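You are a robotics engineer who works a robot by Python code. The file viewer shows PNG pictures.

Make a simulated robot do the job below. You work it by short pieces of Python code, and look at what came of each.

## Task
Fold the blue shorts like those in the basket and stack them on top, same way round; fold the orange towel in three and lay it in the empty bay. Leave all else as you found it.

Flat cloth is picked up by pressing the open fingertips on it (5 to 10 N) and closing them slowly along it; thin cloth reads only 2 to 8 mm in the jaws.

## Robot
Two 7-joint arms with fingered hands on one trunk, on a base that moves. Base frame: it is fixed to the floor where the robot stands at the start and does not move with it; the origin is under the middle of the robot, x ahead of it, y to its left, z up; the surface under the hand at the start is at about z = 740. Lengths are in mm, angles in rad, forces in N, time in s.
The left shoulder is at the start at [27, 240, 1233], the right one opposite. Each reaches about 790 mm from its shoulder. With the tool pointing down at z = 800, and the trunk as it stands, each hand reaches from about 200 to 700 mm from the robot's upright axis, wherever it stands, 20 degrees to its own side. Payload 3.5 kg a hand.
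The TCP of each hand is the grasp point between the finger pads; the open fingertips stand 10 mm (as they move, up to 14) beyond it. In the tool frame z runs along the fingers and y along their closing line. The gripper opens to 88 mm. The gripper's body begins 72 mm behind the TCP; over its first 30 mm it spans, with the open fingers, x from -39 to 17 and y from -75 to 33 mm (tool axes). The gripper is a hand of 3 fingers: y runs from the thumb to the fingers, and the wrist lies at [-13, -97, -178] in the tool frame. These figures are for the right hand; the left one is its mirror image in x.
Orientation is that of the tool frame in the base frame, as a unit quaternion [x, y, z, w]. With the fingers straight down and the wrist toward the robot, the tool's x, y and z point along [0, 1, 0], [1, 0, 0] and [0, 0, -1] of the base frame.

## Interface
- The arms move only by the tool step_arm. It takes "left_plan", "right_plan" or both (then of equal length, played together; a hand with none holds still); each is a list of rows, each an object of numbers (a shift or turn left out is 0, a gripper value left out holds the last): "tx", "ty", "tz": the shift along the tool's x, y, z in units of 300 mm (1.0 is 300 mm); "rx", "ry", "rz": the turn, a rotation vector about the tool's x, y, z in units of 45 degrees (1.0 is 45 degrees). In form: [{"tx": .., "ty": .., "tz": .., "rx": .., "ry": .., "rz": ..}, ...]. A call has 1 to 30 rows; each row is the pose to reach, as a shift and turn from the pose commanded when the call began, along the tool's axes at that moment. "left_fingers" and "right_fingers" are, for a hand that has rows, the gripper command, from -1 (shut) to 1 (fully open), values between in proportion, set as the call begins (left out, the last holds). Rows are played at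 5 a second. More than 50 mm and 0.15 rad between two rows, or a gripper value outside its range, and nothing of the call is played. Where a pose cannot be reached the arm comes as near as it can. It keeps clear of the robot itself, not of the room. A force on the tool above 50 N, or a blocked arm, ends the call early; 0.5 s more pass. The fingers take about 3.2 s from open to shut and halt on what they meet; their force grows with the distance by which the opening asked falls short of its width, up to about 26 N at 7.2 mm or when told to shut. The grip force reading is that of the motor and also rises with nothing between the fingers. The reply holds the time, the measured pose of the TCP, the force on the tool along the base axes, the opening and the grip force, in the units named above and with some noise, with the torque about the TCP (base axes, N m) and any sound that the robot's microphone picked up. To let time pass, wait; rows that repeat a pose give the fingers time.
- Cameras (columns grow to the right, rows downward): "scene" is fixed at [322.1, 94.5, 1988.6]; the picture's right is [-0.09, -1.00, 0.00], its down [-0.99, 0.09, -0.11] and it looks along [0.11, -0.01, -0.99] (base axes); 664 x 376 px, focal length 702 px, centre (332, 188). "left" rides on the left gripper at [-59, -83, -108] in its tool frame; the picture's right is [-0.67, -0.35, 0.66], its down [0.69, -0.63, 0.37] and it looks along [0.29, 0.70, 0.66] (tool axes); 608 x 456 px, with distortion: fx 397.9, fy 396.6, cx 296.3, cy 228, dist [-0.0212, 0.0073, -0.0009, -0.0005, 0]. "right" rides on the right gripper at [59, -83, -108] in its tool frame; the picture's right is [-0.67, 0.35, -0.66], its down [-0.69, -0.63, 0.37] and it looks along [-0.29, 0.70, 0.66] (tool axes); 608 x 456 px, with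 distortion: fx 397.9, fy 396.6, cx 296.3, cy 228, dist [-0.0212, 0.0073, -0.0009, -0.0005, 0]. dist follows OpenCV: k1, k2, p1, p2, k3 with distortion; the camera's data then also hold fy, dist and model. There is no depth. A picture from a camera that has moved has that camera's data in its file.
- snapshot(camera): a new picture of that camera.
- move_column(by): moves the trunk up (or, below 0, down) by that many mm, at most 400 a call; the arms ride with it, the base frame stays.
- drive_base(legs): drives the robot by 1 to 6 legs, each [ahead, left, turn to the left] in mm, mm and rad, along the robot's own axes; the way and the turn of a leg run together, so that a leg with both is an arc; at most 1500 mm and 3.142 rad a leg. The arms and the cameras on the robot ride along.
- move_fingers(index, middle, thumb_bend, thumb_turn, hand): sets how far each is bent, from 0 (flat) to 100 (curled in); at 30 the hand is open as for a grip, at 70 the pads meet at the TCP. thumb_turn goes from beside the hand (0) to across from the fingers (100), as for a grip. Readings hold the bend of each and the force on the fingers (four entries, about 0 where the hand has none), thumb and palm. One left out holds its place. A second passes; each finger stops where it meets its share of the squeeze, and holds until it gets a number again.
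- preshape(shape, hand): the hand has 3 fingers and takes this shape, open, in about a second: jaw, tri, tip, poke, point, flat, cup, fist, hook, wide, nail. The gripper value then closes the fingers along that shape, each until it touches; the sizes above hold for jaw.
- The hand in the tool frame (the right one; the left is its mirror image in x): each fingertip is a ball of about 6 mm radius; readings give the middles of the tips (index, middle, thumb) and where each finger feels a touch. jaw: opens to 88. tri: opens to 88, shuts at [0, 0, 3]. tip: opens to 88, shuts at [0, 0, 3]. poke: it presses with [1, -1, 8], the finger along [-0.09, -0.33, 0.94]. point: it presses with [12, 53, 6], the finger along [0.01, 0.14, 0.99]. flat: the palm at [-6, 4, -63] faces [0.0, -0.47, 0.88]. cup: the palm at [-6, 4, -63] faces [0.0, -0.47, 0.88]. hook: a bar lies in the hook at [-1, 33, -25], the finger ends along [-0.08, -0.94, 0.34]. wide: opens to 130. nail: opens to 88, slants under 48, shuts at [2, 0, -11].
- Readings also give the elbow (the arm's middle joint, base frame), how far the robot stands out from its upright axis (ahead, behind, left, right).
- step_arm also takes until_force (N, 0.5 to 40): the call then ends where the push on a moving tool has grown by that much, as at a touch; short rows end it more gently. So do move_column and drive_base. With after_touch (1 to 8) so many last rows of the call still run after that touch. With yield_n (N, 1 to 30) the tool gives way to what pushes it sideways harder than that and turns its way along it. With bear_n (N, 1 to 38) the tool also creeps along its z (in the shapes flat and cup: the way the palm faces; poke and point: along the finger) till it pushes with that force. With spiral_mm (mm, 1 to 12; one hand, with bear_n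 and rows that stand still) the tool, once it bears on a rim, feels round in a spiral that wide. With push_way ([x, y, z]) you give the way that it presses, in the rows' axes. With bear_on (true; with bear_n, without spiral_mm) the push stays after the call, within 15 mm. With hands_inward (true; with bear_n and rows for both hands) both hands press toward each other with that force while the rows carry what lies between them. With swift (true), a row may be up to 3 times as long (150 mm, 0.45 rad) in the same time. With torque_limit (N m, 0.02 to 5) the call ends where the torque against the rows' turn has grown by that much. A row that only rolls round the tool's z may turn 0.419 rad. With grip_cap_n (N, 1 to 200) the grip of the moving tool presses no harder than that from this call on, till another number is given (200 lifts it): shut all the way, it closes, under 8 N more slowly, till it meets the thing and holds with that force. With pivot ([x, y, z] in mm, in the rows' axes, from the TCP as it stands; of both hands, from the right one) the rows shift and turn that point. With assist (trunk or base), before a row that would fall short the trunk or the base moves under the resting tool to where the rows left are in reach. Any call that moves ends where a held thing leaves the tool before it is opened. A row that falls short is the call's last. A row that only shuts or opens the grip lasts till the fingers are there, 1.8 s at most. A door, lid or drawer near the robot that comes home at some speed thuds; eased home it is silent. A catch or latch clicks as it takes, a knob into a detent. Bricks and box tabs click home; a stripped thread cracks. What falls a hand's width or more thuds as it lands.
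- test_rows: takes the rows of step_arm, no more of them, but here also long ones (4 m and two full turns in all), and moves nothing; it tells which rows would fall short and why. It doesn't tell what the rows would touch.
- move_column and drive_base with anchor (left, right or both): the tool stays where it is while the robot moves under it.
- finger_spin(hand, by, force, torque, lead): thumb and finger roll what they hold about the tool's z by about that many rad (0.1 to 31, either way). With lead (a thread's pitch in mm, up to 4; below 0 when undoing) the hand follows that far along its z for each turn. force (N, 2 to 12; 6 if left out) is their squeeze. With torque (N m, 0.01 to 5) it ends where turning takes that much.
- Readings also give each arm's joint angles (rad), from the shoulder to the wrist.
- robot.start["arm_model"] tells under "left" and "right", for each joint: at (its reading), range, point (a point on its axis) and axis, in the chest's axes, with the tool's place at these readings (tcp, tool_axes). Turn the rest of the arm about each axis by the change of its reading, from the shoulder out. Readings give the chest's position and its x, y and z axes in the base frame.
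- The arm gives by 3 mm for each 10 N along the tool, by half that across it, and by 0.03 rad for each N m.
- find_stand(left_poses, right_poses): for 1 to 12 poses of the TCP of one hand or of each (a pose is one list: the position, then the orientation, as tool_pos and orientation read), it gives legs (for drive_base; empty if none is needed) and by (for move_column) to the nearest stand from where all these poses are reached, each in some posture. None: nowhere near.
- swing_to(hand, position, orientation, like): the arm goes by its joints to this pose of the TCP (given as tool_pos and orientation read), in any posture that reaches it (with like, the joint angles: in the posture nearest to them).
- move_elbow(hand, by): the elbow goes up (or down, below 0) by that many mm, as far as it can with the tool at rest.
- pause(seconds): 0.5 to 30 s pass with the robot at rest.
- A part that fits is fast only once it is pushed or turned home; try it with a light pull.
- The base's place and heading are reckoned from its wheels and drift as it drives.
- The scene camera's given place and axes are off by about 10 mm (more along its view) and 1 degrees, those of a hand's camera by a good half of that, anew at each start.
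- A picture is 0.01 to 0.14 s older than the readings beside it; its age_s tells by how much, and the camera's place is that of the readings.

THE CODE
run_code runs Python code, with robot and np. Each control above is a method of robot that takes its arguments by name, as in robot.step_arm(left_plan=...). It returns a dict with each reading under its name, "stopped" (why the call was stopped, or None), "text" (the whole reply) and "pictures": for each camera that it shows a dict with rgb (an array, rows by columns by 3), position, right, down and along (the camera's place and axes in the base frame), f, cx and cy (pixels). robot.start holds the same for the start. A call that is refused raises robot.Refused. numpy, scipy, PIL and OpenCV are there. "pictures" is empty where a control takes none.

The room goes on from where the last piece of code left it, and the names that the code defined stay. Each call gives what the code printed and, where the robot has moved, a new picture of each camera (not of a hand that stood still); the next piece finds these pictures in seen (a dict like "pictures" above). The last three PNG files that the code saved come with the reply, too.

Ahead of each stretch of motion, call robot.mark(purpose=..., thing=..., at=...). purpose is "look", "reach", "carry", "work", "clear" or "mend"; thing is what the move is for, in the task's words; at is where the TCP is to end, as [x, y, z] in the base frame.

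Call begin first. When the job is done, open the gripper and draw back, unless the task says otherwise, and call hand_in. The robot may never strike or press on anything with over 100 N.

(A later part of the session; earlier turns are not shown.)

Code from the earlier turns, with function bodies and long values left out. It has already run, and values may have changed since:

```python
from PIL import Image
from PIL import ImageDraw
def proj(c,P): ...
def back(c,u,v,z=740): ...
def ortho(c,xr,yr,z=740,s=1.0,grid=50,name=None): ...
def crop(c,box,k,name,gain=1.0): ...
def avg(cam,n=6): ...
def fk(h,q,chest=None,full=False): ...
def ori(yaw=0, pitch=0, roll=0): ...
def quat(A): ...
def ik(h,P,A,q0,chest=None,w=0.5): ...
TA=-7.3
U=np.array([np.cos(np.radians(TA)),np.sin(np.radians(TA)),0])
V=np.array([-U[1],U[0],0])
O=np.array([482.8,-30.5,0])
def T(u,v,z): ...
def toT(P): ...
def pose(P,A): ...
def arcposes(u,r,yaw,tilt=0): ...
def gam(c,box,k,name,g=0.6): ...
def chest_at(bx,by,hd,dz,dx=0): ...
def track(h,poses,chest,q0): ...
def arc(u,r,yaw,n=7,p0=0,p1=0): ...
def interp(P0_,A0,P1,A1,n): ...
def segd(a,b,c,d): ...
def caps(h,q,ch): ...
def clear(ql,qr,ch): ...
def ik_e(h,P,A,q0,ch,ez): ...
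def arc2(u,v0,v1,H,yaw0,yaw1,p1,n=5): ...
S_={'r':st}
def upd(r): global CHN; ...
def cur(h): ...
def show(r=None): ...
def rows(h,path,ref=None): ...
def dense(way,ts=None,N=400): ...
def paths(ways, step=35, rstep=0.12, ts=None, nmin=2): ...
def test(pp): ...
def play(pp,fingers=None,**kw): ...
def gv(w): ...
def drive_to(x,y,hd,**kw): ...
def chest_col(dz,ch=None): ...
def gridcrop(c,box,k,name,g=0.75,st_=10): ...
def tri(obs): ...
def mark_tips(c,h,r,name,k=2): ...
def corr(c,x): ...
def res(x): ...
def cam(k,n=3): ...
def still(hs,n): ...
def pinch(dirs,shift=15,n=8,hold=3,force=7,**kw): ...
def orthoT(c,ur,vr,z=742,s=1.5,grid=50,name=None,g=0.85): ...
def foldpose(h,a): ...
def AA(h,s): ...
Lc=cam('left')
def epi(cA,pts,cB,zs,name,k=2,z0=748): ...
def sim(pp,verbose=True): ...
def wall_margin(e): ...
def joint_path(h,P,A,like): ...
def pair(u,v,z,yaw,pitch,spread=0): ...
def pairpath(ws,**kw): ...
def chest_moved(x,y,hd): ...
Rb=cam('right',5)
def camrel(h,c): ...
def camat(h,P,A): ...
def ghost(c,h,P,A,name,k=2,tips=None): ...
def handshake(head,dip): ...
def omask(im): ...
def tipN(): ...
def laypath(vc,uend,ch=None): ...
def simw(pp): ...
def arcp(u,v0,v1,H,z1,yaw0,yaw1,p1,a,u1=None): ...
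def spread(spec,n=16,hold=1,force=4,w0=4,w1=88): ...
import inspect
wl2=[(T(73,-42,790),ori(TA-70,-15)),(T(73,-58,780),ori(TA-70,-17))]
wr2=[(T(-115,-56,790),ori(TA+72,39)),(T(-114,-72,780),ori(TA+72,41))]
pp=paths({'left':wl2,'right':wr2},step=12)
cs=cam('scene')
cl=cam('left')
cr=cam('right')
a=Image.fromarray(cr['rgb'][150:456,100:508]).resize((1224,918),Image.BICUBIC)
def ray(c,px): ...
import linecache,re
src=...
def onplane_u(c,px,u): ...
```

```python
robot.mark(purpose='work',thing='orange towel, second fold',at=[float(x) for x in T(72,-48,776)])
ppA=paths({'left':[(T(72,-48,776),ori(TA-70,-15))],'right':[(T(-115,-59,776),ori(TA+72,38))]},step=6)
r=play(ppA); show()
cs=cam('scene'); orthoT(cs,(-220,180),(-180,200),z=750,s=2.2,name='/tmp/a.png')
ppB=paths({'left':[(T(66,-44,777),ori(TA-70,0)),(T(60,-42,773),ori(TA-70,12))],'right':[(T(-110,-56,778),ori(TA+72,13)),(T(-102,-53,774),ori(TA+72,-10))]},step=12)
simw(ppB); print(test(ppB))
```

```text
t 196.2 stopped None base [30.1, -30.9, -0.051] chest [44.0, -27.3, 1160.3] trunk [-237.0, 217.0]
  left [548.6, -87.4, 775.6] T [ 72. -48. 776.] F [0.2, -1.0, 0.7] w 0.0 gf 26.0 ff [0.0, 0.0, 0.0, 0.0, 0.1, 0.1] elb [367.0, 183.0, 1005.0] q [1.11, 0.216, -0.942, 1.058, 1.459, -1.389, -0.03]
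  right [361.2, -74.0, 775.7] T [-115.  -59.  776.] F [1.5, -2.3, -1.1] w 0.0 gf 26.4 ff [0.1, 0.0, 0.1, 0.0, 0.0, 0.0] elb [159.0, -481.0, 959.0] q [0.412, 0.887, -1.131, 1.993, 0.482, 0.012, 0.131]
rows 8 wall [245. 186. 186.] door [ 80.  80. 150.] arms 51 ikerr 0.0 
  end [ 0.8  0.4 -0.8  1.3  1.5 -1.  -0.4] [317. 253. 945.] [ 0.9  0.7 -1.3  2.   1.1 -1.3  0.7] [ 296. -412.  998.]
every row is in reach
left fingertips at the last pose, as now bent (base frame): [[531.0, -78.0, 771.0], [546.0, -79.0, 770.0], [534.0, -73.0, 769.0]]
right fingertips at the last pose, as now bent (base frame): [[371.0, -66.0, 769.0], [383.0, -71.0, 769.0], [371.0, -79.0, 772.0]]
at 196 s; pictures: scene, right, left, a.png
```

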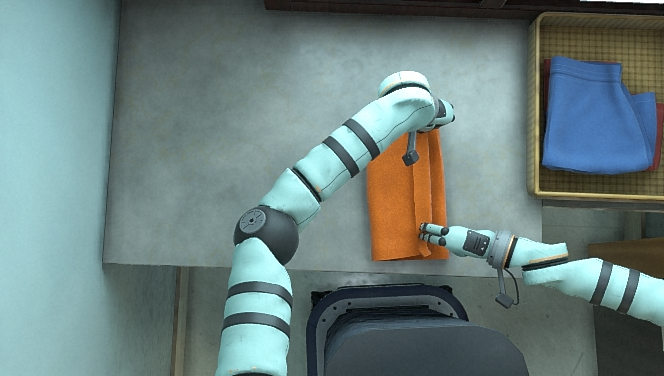

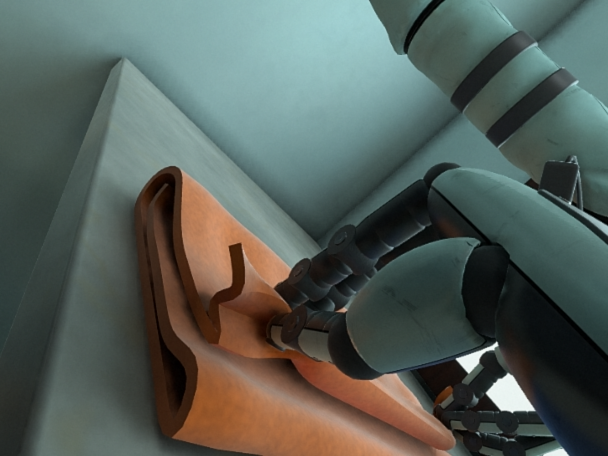

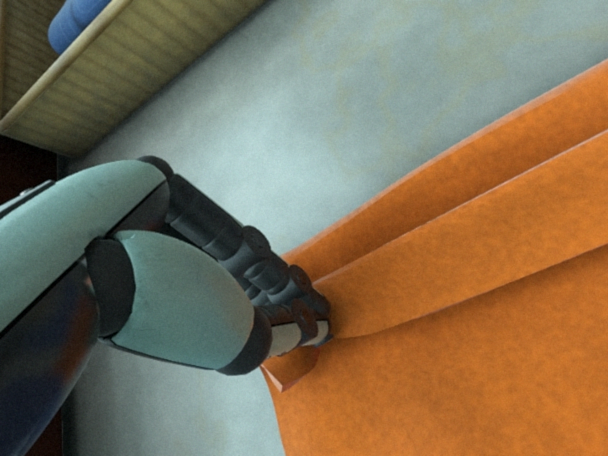

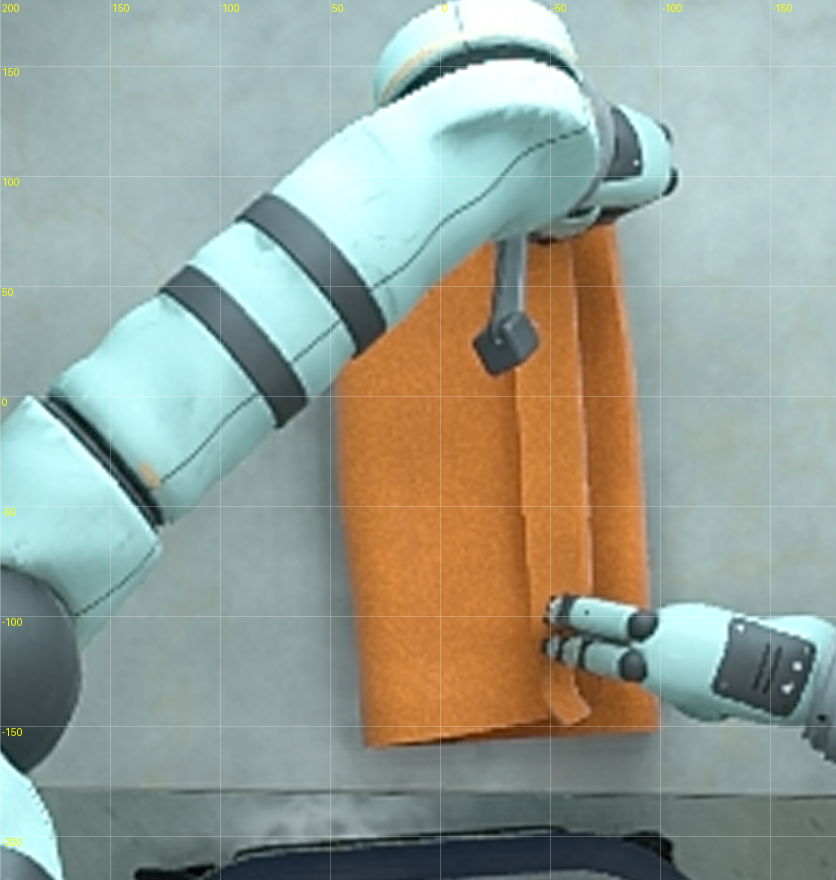

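```python
ppB=paths({'left':[(T(69,-46,777),ori(TA-70,-2)),(T(64,-42,773),ori(TA-70,11))],'right':[(T(-112,-57,778),ori(TA+72,14)),(T(-106,-53,774),ori(TA+72,-9))]},step=12,rstep=0.11)
simw(ppB)
robot.mark(purpose='work',thing='orange towel, smooth the flap edge',at=[float(x) for x in T(64,-42,773)])
r=play(ppB,fingers={'left':gv(44),'right':gv(44)}); show()
cs=cam('scene'); orthoT(cs,(-220,180),(-180,200),z=755,s=2.2,name='/tmp/a.png')
def tipsT(h):
    P,A=np.array(S_['r'][h+'_tool_pos']),cur(h)[1]
    return [toT(P+A@np.array(t)).round(1) for t in S_['r'][h+'_fingertips']]
print(tipsT('left'),tipsT('right'))
```

```text
rows 9 wall [246. 190. 190.] door [ 80.  80. 147.] arms 57 ikerr 0.0 
  end [ 0.8  0.4 -0.8  1.3  1.5 -1.  -0.4] [321. 250. 949.] [ 0.9  0.7 -1.3  2.   1.1 -1.3  0.7] [ 291. -415.  994.]
t 198.4 stopped None base [30.1, -30.9, -0.051] chest [44.4, -26.3, 1160.3] trunk [-237.0, 217.0]
  left [540.8, -79.2, 773.5] T [ 64. -41. 774.] F [0.5, -1.7, 0.7] w 43.8 gf 0.0 ff [0.1, 0.0, 0.0, 0.0, 0.0, 0.0] elb [320.0, 253.0, 949.0] q [0.819, 0.358, -0.768, 1.318, 1.475, -1.018, -0.4]
  right [370.7, -69.5, 774.3] T [-106.  -53.  774.] F [-1.1, -0.9, -0.6] w 43.4 gf 0.1 ff [0.1, 0.0, 0.1, 0.0, 0.0, 0.1] elb [288.0, -416.0, 995.0] q [0.894, 0.698, -1.264, 2.054, 1.098, -1.258, 0.696]
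[array([ 68. , -69.3, 774.6]), array([ 81.2, -64.3, 776.2]), array([ 53.8, -15. , 764.4])] [array([-102.8,  -25.7,  766.9]), array([-88.7, -29.9, 767.5]), array([-115. ,  -80.1,  776.8])]
at 198 s; pictures: scene, right, left, a.png
```

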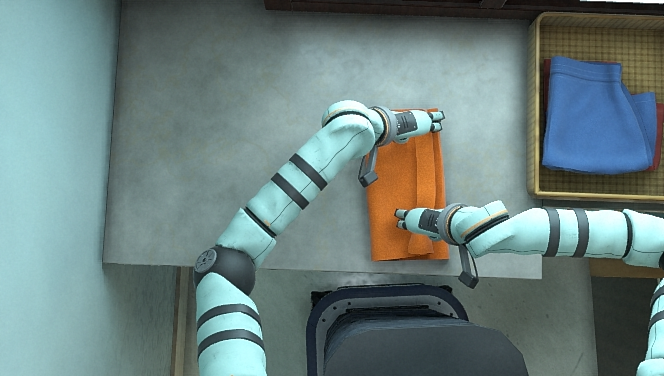

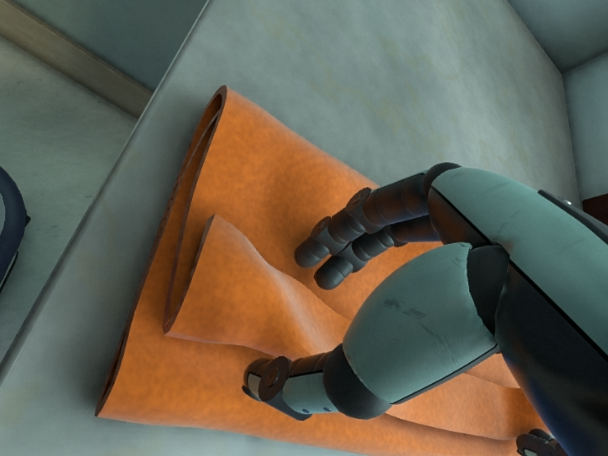

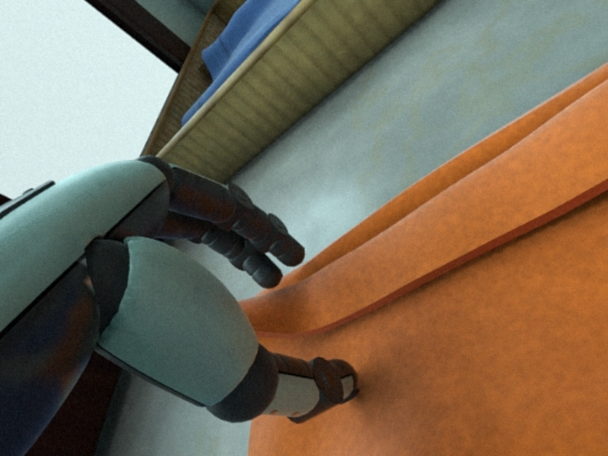

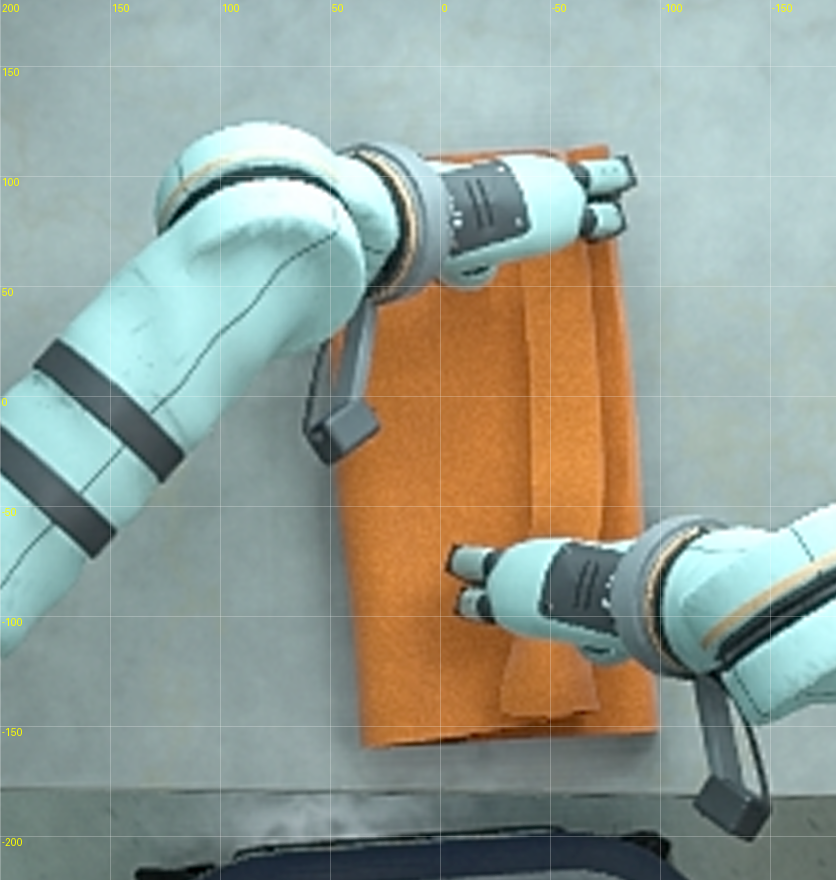

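```python
ALw=ori(TA-70,11); ARw=ori(TA+72,-9)
ppC=paths({'left':[(T(65,-70,773.5),ALw),(T(67,-95,775),ALw),(T(68,-112,777),ALw)],'right':[(T(-105,-80,772.5),ARw),(T(-103,-105,774),ARw),(T(-102,-124,776),ARw)]},step=11)
simw(ppC); print(test(ppC))
robot.mark(purpose='work',thing='orange towel, smooth the flap edge',at=[float(x) for x in T(68,-112,777)])
r=play(ppC); show()
cs=cam('scene'); orthoT(cs,(-220,180),(-220,160),z=755,s=2.2,name='/tmp/a.png')
print(tipsT('left'),tipsT('right'))
```

```text
rows 8 wall [191. 191. 243.] door [142.  88.  88.] arms 57 ikerr 0.0 
  end [ 0.9  0.2 -0.8  1.2  1.4 -1.  -0.3] [332. 195. 956.] [ 0.8  0.9 -1.2  2.1  1.1 -1.1  0.5] [ 257. -474. 1022.]
every row is in reach
left fingertips at the last pose, as now bent (base frame): [[537.0, -179.0, 778.0], [551.0, -176.0, 779.0], [530.0, -124.0, 768.0]]
right fingertips at the last pose, as now bent (base frame): [[373.0, -114.0, 768.0], [386.0, -120.0, 768.0], [354.0, -167.0, 778.0]]
t 200.4 stopped None base [30.1, -30.9, -0.051] chest [44.2, -27.4, 1160.3] trunk [-237.0, 217.0]
  left [537.0, -150.5, 776.5] T [  69. -112.  776.] F [0.3, 0.4, -0.5] w 43.8 gf 0.0 ff [0.0, 0.0, 0.0, 0.1, 0.0, 0.0] elb [331.0, 196.0, 957.0] q [0.911, 0.19, -0.813, 1.168, 1.377, -0.969, -0.34]
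  right [365.8, -141.4, 775.5] T [-102. -125.  776.] F [0.9, -0.6, 0.7] w 43.4 gf 0.0 ff [0.1, 0.0, 0.0, 0.0, 0.0, 0.1] elb [257.0, -474.0, 1024.0] q [0.836, 0.934, -1.239, 2.149, 1.141, -1.127, 0.543]
[array([  73.3, -140.5,  777.5]), array([  86.5, -135.5,  779.1]), array([ 59.1, -86.2, 767.5])] [array([-98.6, -97.7, 767.9]), array([ -84.5, -101.9,  768.4]), array([-110.7, -152. ,  778.2])]
at 200 s; pictures: scene, right, left, a.png
```

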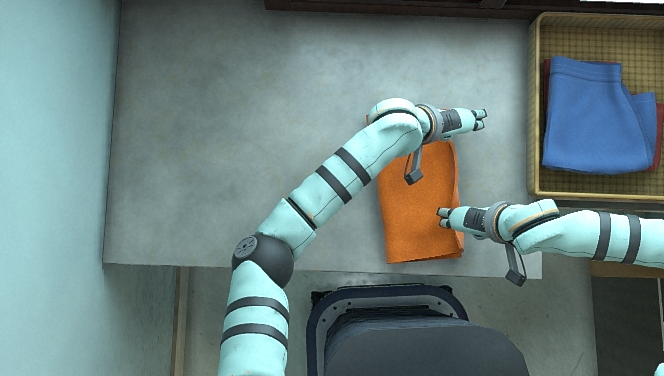

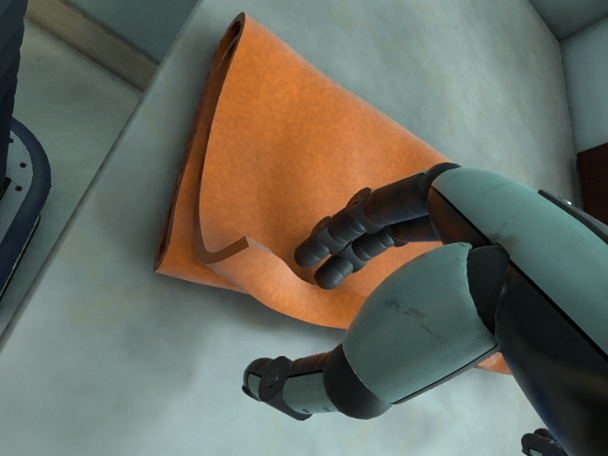

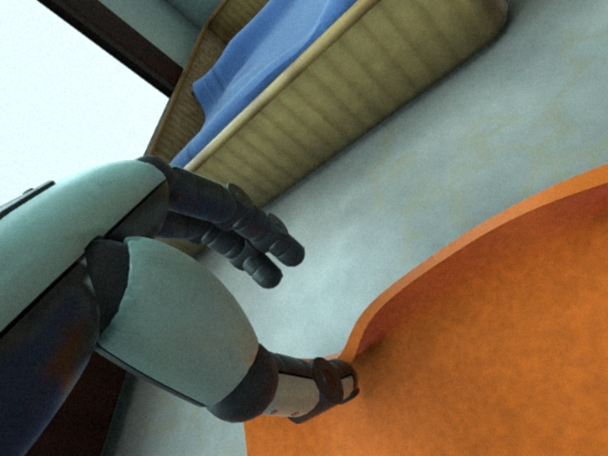

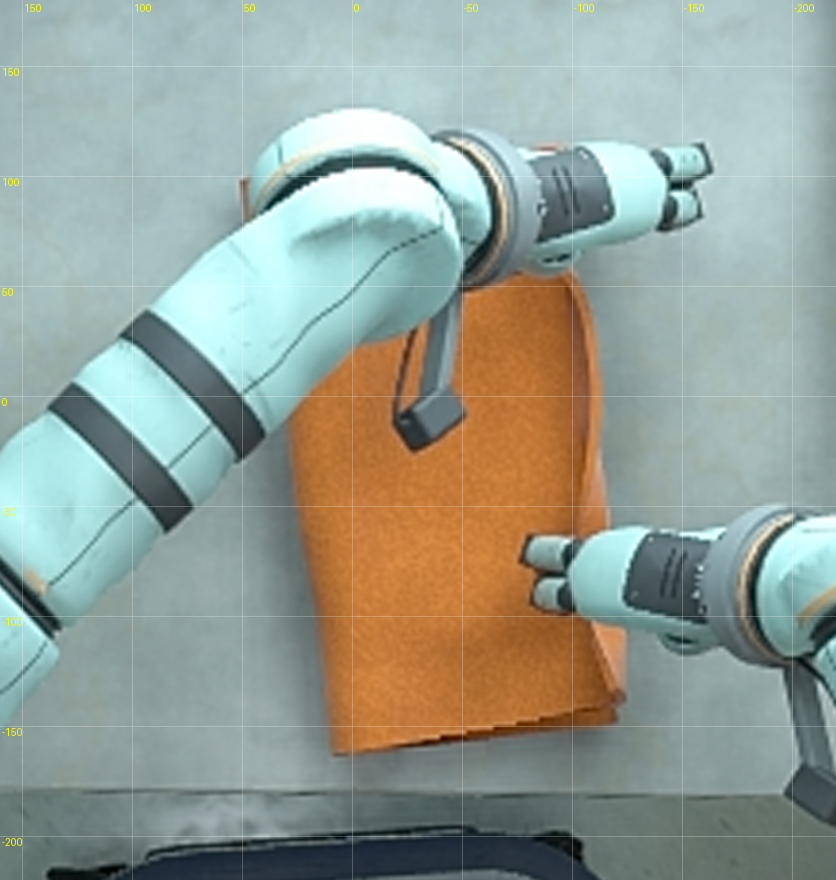

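```python
cl=cam('left');cr=cam('right');cs=cam('scene',5)
gridcrop(cr,(130,0,530,400),3,'/tmp/c.png') if False else None
a=Image.fromarray(cl['rgb'][120:456,200:608]).resize((1224,1008),Image.BICUBIC); a.save('/tmp/b.png')
a=Image.fromarray(cr['rgb'][0:400,130:530]).resize((1200,1200),Image.BICUBIC); a.save('/tmp/c.png')
a=Image.fromarray(cs['rgb'][90:280,350:500]).resize((900,1140),Image.BICUBIC); a.save('/tmp/a.png')
```

```text
at 200 s; pictures: b.png, c.png, a.png
```

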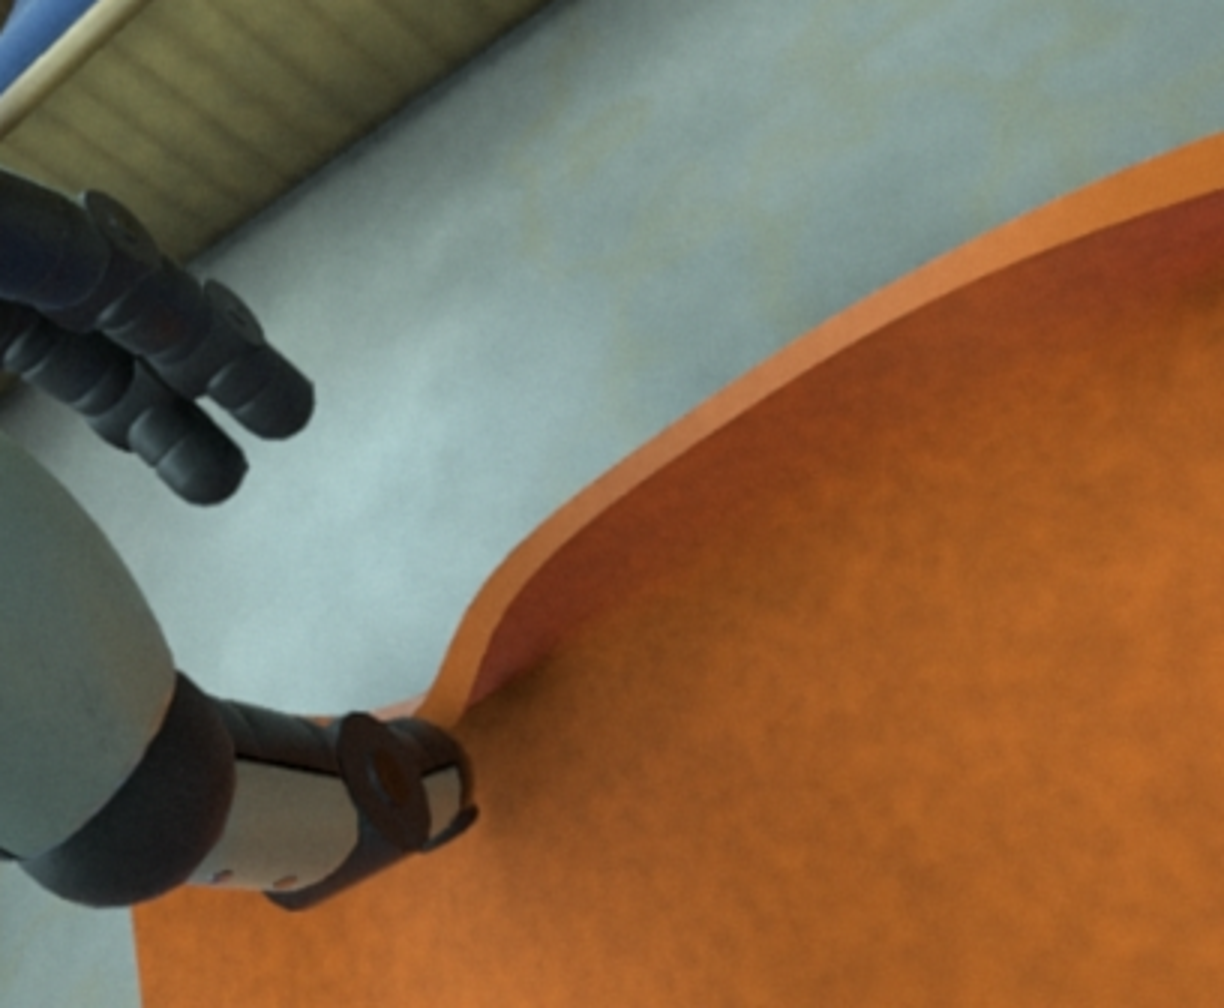

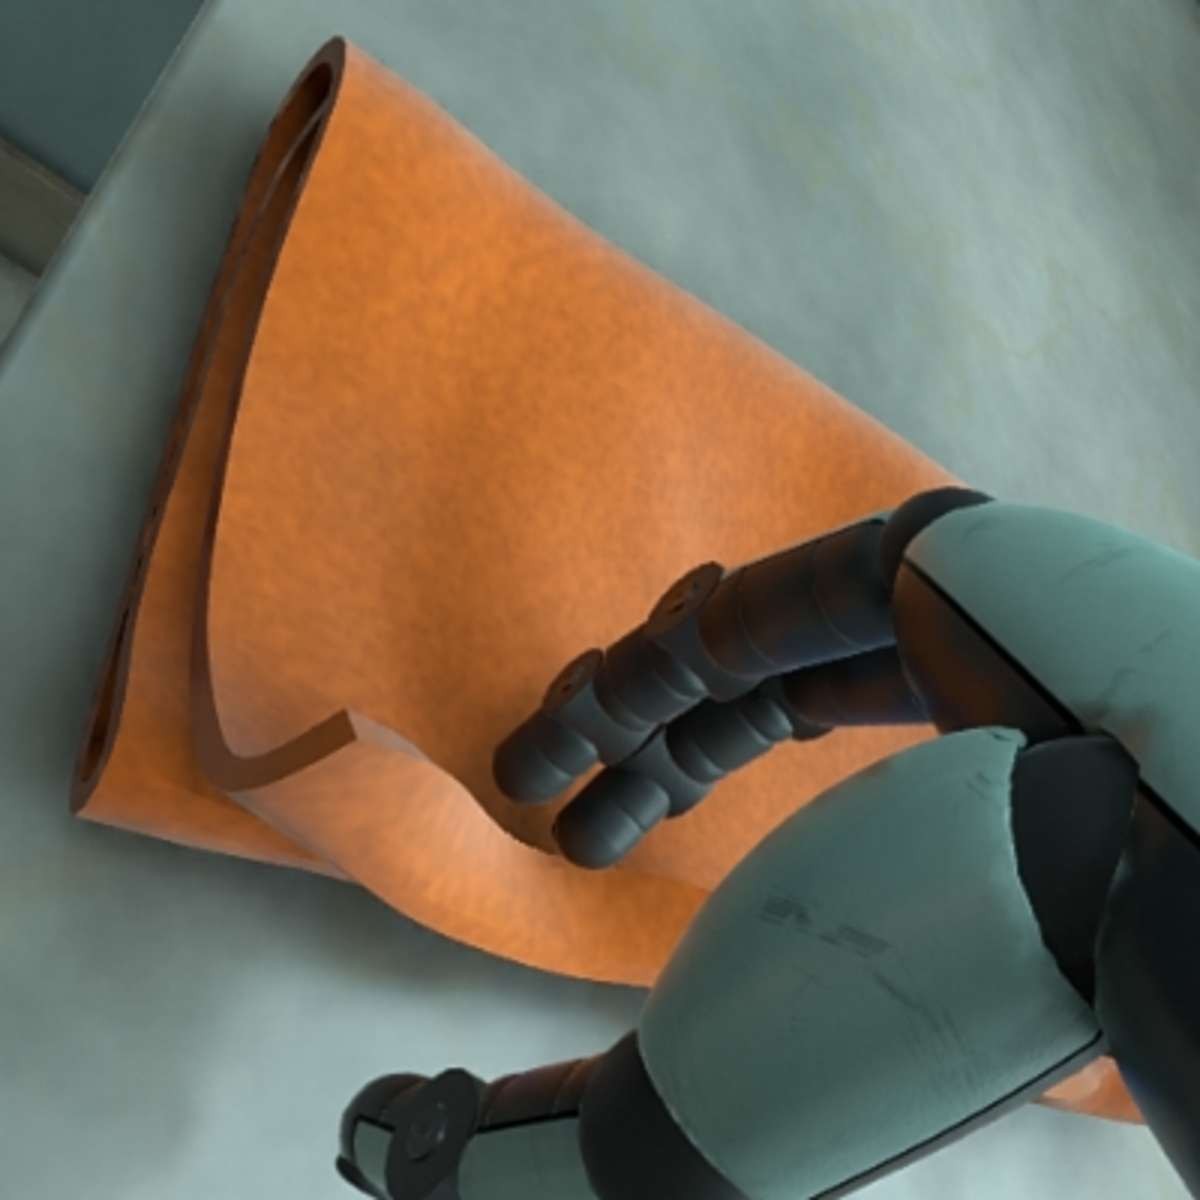

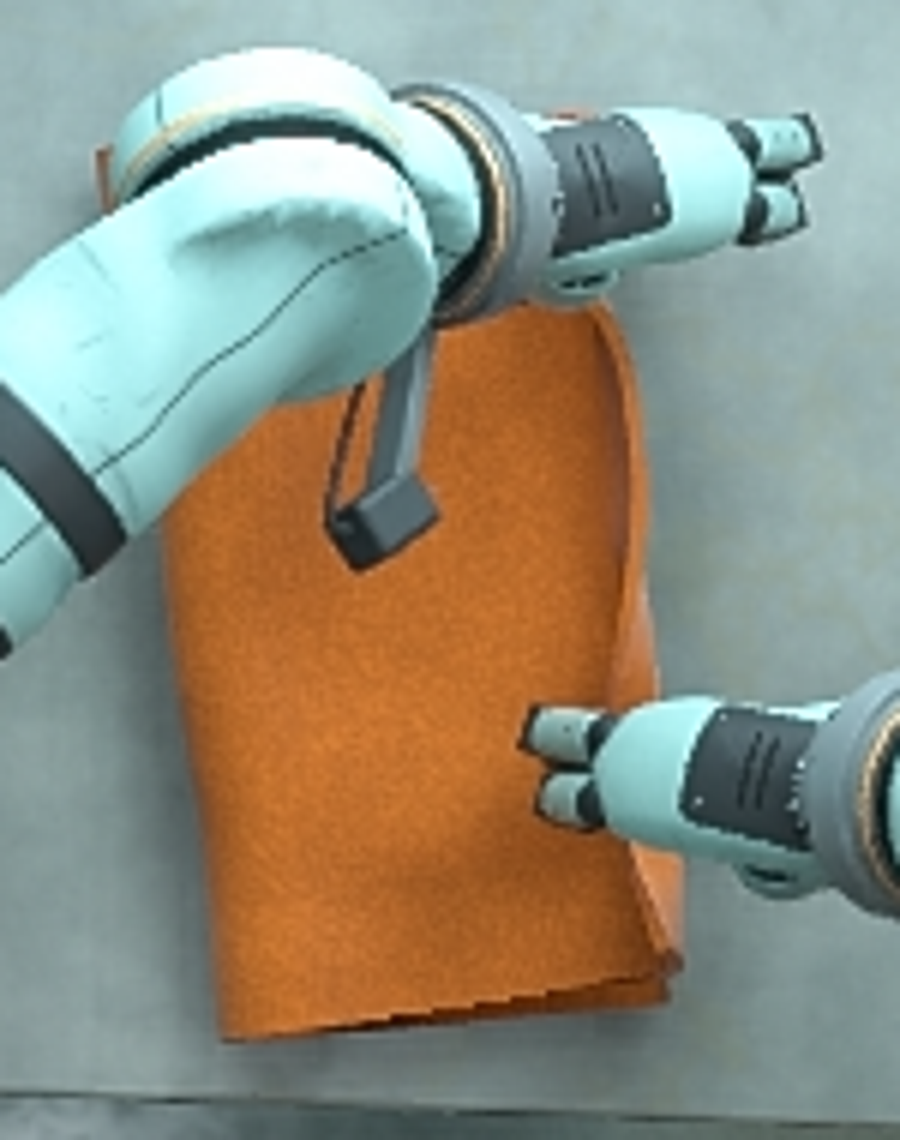

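```python
ppD=paths({'left':[(T(69,-117,782),ALw),(T(70,-125,786.5),ALw)],'right':[(T(-102,-130,781.5),ARw),(T(-101,-138,786),ARw)]},step=5)
simw(ppD)
robot.mark(purpose='mend',thing='orange towel, curled flap edge',at=[float(x) for x in T(70,-125,786.5)])
r=play(ppD); show()
cs=cam('scene'); orthoT(cs,(-220,180),(-220,160),z=765,s=2.2,name='/tmp/a.png')
print(tipsT('left'),tipsT('right'))
```

```text
rows 5 wall [244. 244. 252.] door [86. 76. 76.] arms 59 ikerr 0.0 
  end [ 0.9  0.2 -0.8  1.2  1.4 -1.  -0.3] [336. 185. 962.] [ 0.8  1.  -1.2  2.2  1.2 -1.1  0.5] [ 253. -486. 1034.]
t 201.8 stopped None base [30.1, -30.9, -0.051] chest [44.3, -27.3, 1160.3] trunk [-237.0, 217.0]
  left [535.7, -163.6, 786.9] T [  69. -125.  787.] F [1.1, 0.5, 0.3] w 43.8 gf 0.0 ff [0.0, 0.0, 0.0, 0.0, 0.2, 0.0] elb [334.0, 188.0, 961.0] q [0.93, 0.171, -0.817, 1.171, 1.353, -0.97, -0.291]
  right [364.9, -154.2, 785.8] T [-101. -138.  786.] F [2.5, 1.2, -0.7] w 43.4 gf 0.1 ff [0.1, 0.1, 0.0, 0.0, 0.1, 0.0] elb [251.0, -486.0, 1035.0] q [0.836, 0.988, -1.223, 2.19, 1.155, -1.119, 0.541]
[array([  73.9, -153.6,  788.1]), array([  87. , -148.5,  789.7]), array([ 59.3, -99.5, 777.7])] [array([ -97.6, -110.5,  778.3]), array([ -83.5, -114.8,  778.8]), array([-110.2, -164.8,  788.4])]
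at 202 s; pictures: scene, right, left, a.png
```

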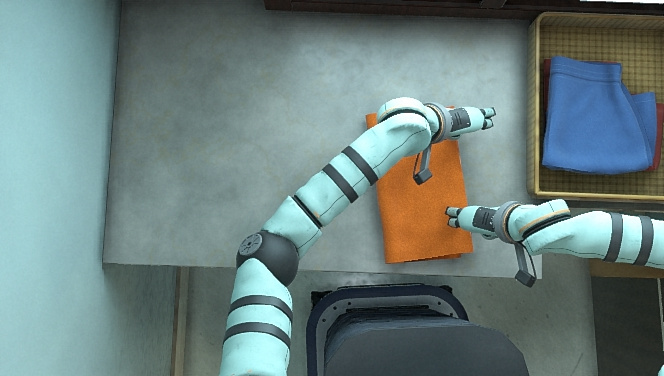

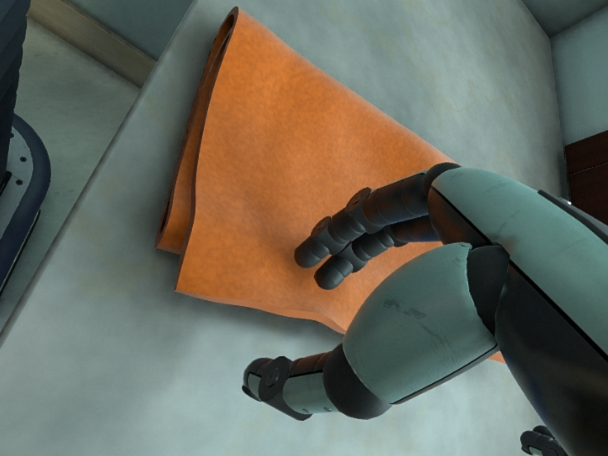

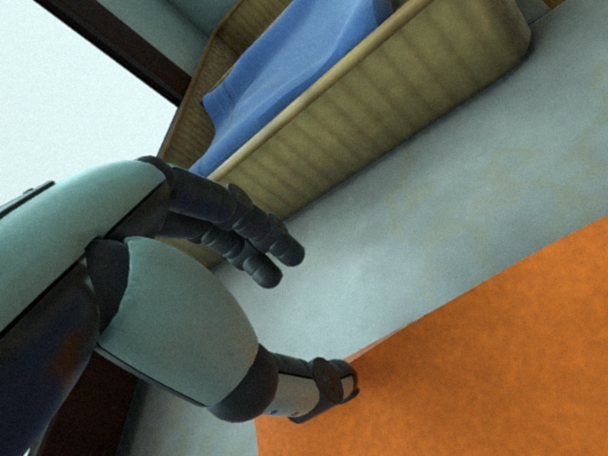

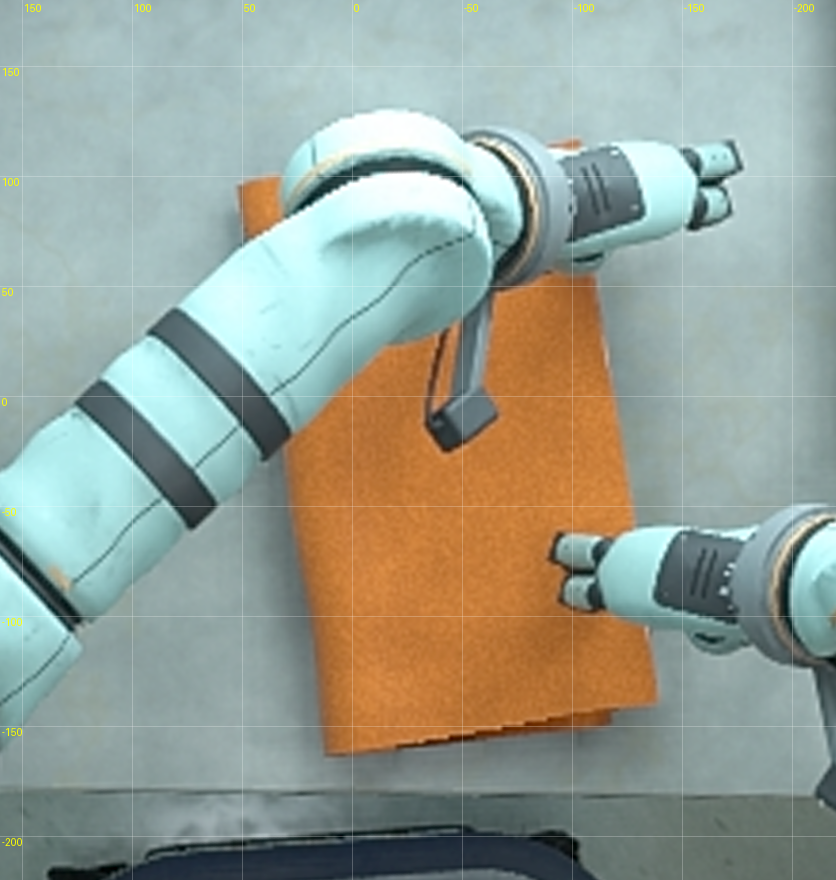

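```python
pics={}
for k,v in list(globals().items()):
    if isinstance(v,dict):
        if 'rgb' in v: pics[k]=v
        else:
            for k2,v2 in v.items():
                if isinstance(v2,dict) and 'rgb' in v2: pics[f'{k}[{k2}]']=v2
                elif k2=='pictures' and isinstance(v2,dict):
                    for k3,v3 in v2.items(): pics[f'{k}.p[{k3}]']=v3
print('O',O,U,V)
Wb=T(120,-595,750); Wp=np.array([325,-622,900.])
for k,c in pics.items():
    try:
        p=proj(c,Wb); q=proj(c,Wp); h,w=c['rgb'].shape[:2]
        vis=lambda p: bool(np.isfinite(p).all() and 0<p[0]<w and 0<p[1]<h)
        if vis(p) or vis(q): print(k,np.round(c['position']),np.round(c['along'],2),'bay',vis(p),np.round(p),'post',vis(q),np.round(q))
    except Exception as e: print(k,e)
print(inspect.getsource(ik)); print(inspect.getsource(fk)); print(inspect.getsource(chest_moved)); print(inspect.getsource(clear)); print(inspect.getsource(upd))
```

```text
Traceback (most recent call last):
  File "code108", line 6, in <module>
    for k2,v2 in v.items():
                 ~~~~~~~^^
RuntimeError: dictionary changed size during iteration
at 202 s; pictures: none, as the robot has not moved
```

```python
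def listpics():
    out={}
    for k,v in list(globals().items()):
        if isinstance(v,dict) and k not in('pics','v','v2','c'):
            if 'rgb' in v: out[k]=v
            else:
                for k2,v2 in list(v.items()):
                    if isinstance(v2,dict) and 'rgb' in v2: out[f'{k}[{k2}]']=v2
                    elif k2=='pictures' and isinstance(v2,dict):
                        for k3,v3 in v2.items(): out[f'{k}.p[{k3}]']=v3
    return out
pics=listpics()
print('O',O,U,V)
Wb=T(120,-595,750); Wp=np.array([325,-622,900.])
for k,c in pics.items():
    try:
        p=proj(c,Wb); q=proj(c,Wp); h,w=c['rgb'].shape[:2]
        vis=lambda p: bool(np.isfinite(p).all() and 0<p[0]<w and 0<p[1]<h)
        if vis(p) or vis(q): print(k,np.round(c['position']),np.round(c['along'],2),'bay',vis(p),np.round(p),'post',vis(q),np.round(q))
    except Exception as e: print(k,e)
```

```text
O [482.8 -30.5   0. ] [ 0.99 -0.13  0.  ] [0.13 0.99 0.  ]
seen[left] [455. -77. 877.] [ 0.46 -0.72 -0.51] bay True [304.   5.] post False [ 351. -326.]
P2[left] [ 349.  260. 1070.] [ 0.32 -0.68 -0.66] bay True [208.  65.] post False [212. -73.]
P3[left] [ 350.  258. 1039.] [ 0.32 -0.68 -0.66] bay True [197.  55.] post False [197. -89.]
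L3 [ 350.  259. 1038.] [ 0.32 -0.68 -0.66] bay True [196.  56.] post False [197. -89.]
Lc [ 307. -155.  939.] [ 0.21 -0.56 -0.8 ] bay True [ 37. 163.] post False [ -51. -112.]
Rb [ 350. -391.  969.] [ 0.76 -0.16 -0.63] bay True [426. 450.] post False [1817. 2996.]
at 202 s; pictures: none, as the robot has not moved
```

```python
def draw_lines(c,lines,name,k=2,g=0.7):
    I=Image.fromarray(((c['rgb']/255.)**g*255).astype(np.uint8)).resize((c['rgb'].shape[1]*k,c['rgb'].shape[0]*k),Image.BICUBIC);D=ImageDraw.Draw(I)
    for pts,col in lines:
        for a,b in zip(pts[:-1],pts[1:]):
            W=np.linspace(a,b,40); q=(proj(c,W)+.5)*k
            ok=np.isfinite(q).all(1)&(np.abs(q)<3000).all(1)
            for i in range(0,39,2):
                if ok[i] and ok[i+1]: D.line([tuple(q[i]),tuple(q[i+1])],fill=col)
    I.save(name)
BAY=[([T(-33,-507,747),T(270,-507,747),T(270,-685,747),T(-33,-685,747),T(-33,-507,747)],(255,255,0)),
     ([T(-36,-238,800),T(-36,-695,800),T(280,-695,800),T(280,-238,800)],(0,255,255)),
     ([np.array([325,-622,300.]),np.array([325,-622,1400.])],(255,0,0))]
draw_lines(pics['P3[left]'],BAY,'/tmp/a.png'); draw_lines(Lc,BAY,'/tmp/b.png'); draw_lines(Rb,BAY,'/tmp/c.png')
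```

```text
at 202 s; pictures: a.png, b.png, c.png
```

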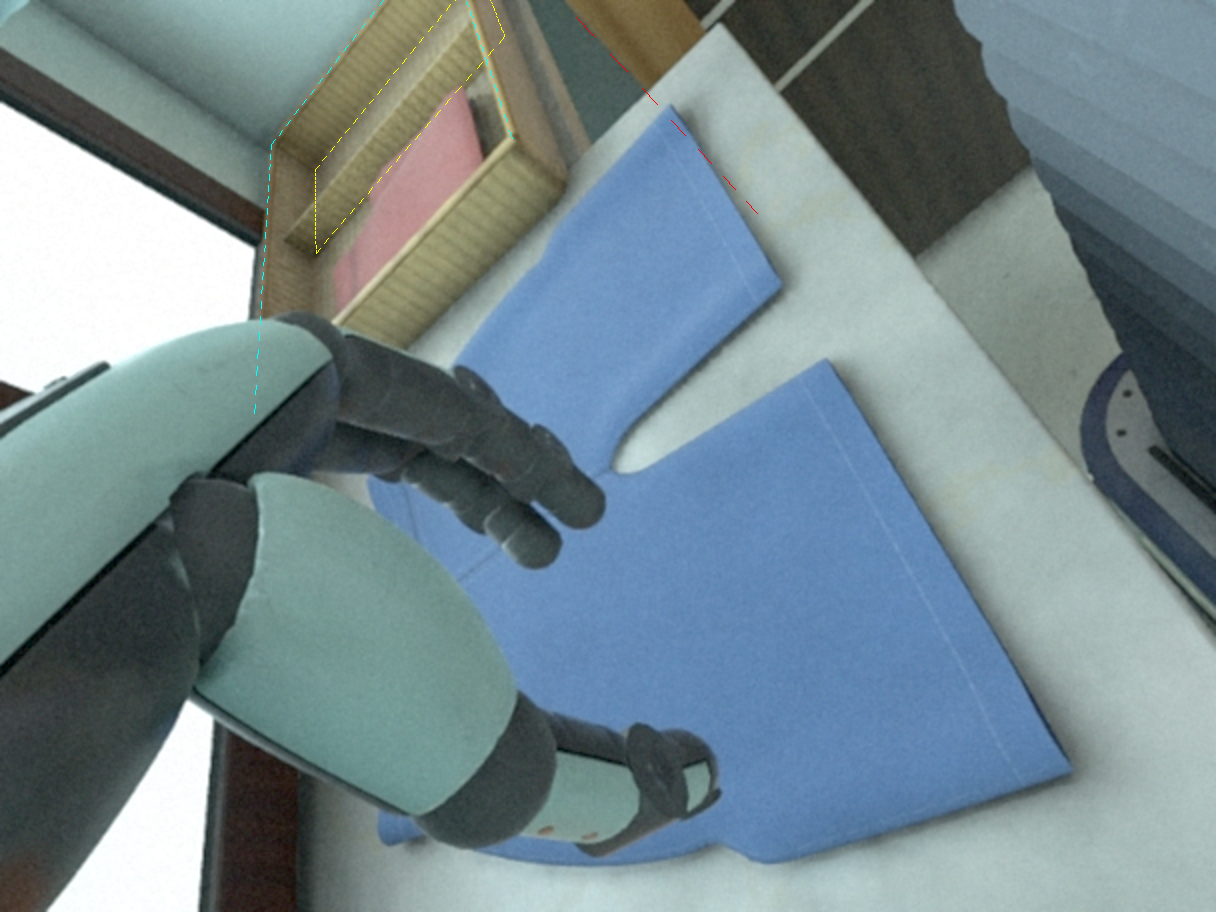

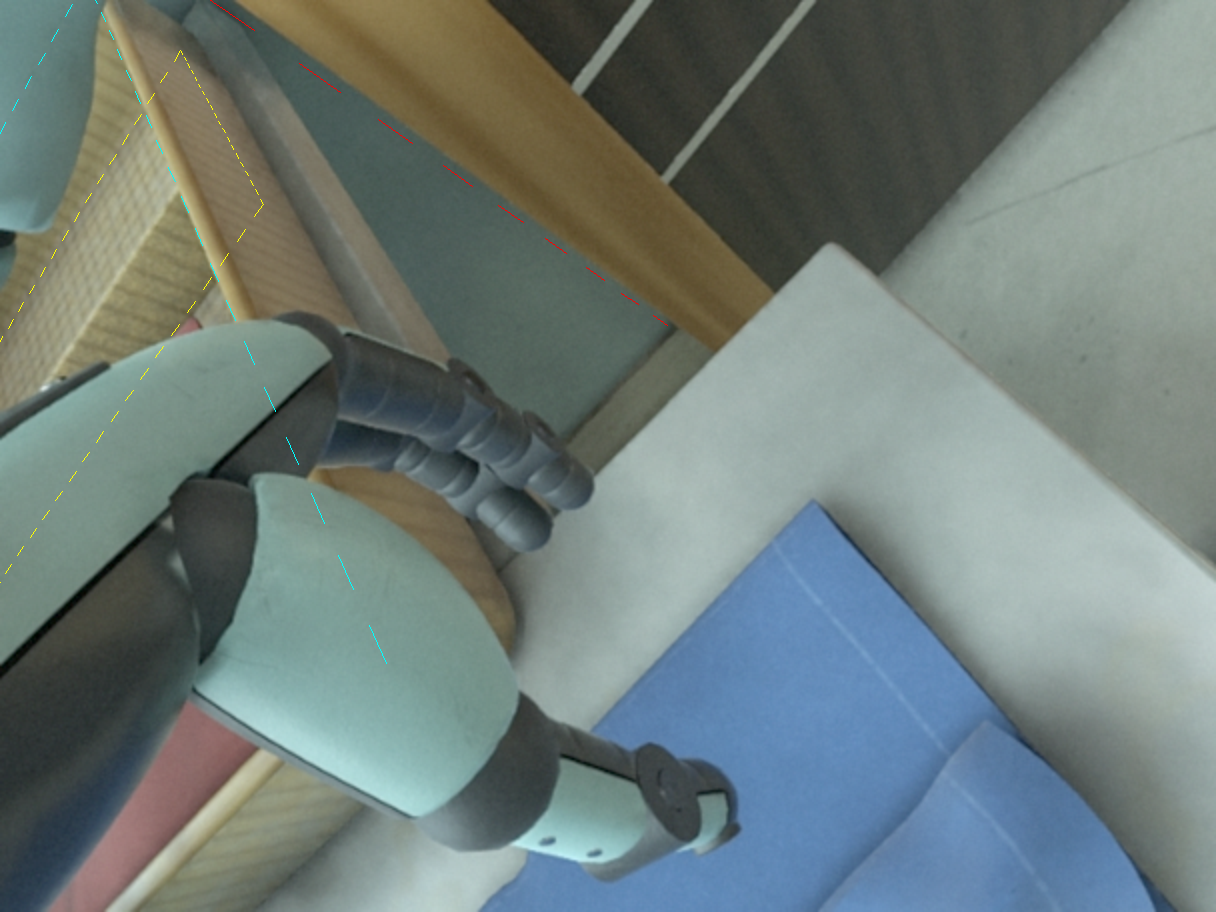

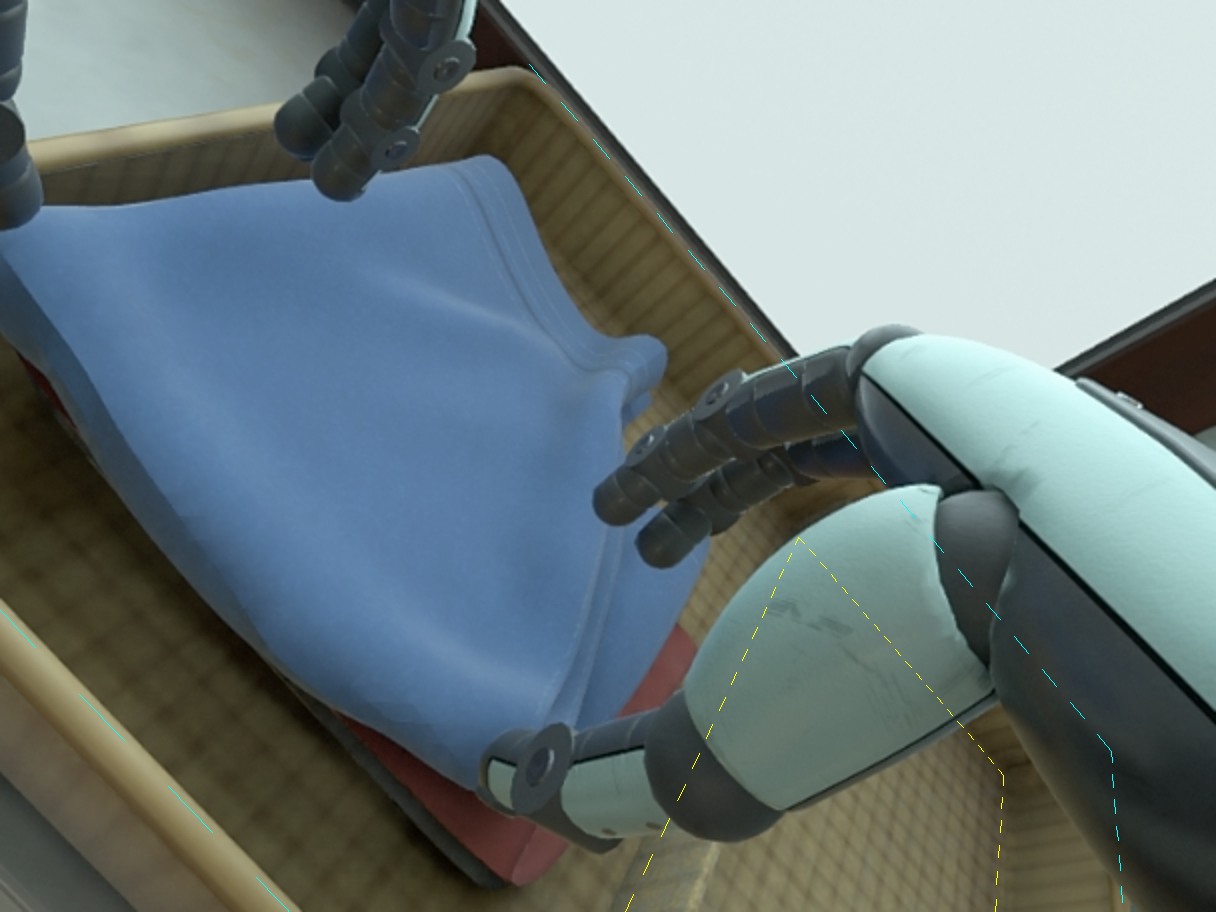

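```python
for px in [(440,136),(500,68),(565,0)]:
    W=back(Lc,*px,0); print('door foot Lc',W.round(),toT(W).round())
c3=pics['P3[left]']
for px in [(459,128),(514,83)]:
    W=back(c3,*px,0); print('door foot P3',W.round(),toT(W).round())
for px in [(591,290),(596,345)]:
    W=back(cs,*px,0); print('door foot scene',W.round(),toT(W).round())
# frame edges as vertical planes through the cameras
def azline(c,pxs):
    o=np.array(c['position']); out=[]
    for px in pxs:
        d=ray(c,*px); out.append([toT(o+d*((vv-toT(o)[1])/(d@V))).round() for vv in(-600,-650,-700,-750)])
    return out
for nm,c,pxs in [('Lc far edge',Lc,[(110,2),(250,98),(355,174)]),('Lc near edge',Lc,[(245,2),(330,88),(385,146)]),('scene far',cs,[(590,245),(660,238)]),('scene near',cs,[(592,275),(660,277)]),('P3 far',c3,[(284,2),(326,42)]),('P3 near',c3,[(343,2),(351,13)])]:
    print(nm); [print('   ',x) for x in azline(c,pxs)]
gridcrop(cs,(520,180,664,376),6,'/tmp/a.png',g=0.6)
```

```text
door foot Lc [ 121. -630.    0.] [-283. -640.    0.]
door foot Lc [ -82. -620.    0.] [-485. -656.    0.]
door foot Lc [-270. -601.    0.] [-674. -662.    0.]
door foot P3 [ 192. -628.    0.] [-212. -630.    0.]
door foot P3 [   0. -615.    0.] [-404. -641.    0.]
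door foot scene [ 190. -619.    0.] [-215. -621.    0.]
door foot scene [  39. -612.    0.] [-366. -633.    0.]
Lc far edge
    [array([ -83., -600.,  773.]), array([ -75., -650.,  755.]), array([ -67., -700.,  737.]), array([ -59., -750.,  718.])]
    [array([ -88., -600.,  562.]), array([ -80., -650.,  521.]), array([ -73., -700.,  480.]), array([ -65., -750.,  438.])]
    [array([ -89., -600.,  224.]), array([ -82., -650.,  145.]), array([ -74., -700.,   67.]), array([ -67., -750.,  -12.])]
Lc near edge
    [array([-175., -600.,  656.]), array([-177., -650.,  625.]), array([-178., -700.,  594.]), array([-180., -750.,  563.])]
    [array([-175., -600.,  453.]), array([-177., -650.,  399.]), array([-178., -700.,  346.]), array([-180., -750.,  292.])]
    [array([-172., -600.,  216.]), array([-173., -650.,  136.]), array([-175., -700.,   57.]), array([-176., -750.,  -23.])]
scene far
    [array([ -92., -600.,   55.]), array([ -87., -650.,  -83.]), array([ -81., -700., -220.]), array([ -75., -750., -357.])]
    [array([ -91., -600.,  468.]), array([ -85., -650.,  360.]), array([ -79., -700.,  252.]), array([ -73., -750.,  145.])]
scene near
    [array([-174., -600.,   66.]), array([-174., -650.,  -70.]), array([-174., -700., -206.]), array([-174., -750., -342.])]
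    [array([-174., -600.,  463.]), array([-174., -650.,  355.]), array([-174., -700.,  247.]), array([-174., -750.,  139.])]
P3 far
    [array([ -85., -600.,  684.]), array([ -80., -650.,  664.]), array([ -75., -700.,  644.]), array([ -70., -750.,  623.])]
    [array([ -93., -600.,  552.]), array([ -89., -650.,  524.]), array([ -84., -700.,  496.]), array([ -80., -750.,  468.])]
P3 near
    [array([-173., -600.,  590.]), array([-173., -650.,  565.]), array([-173., -700.,  539.]), array([-173., -750.,  513.])]
    [array([-172., -600.,  559.]), array([-172., -650.,  531.]), array([-172., -700.,  504.]), array([-172., -750.,  476.])]
at 202 s; pictures: a.png
```

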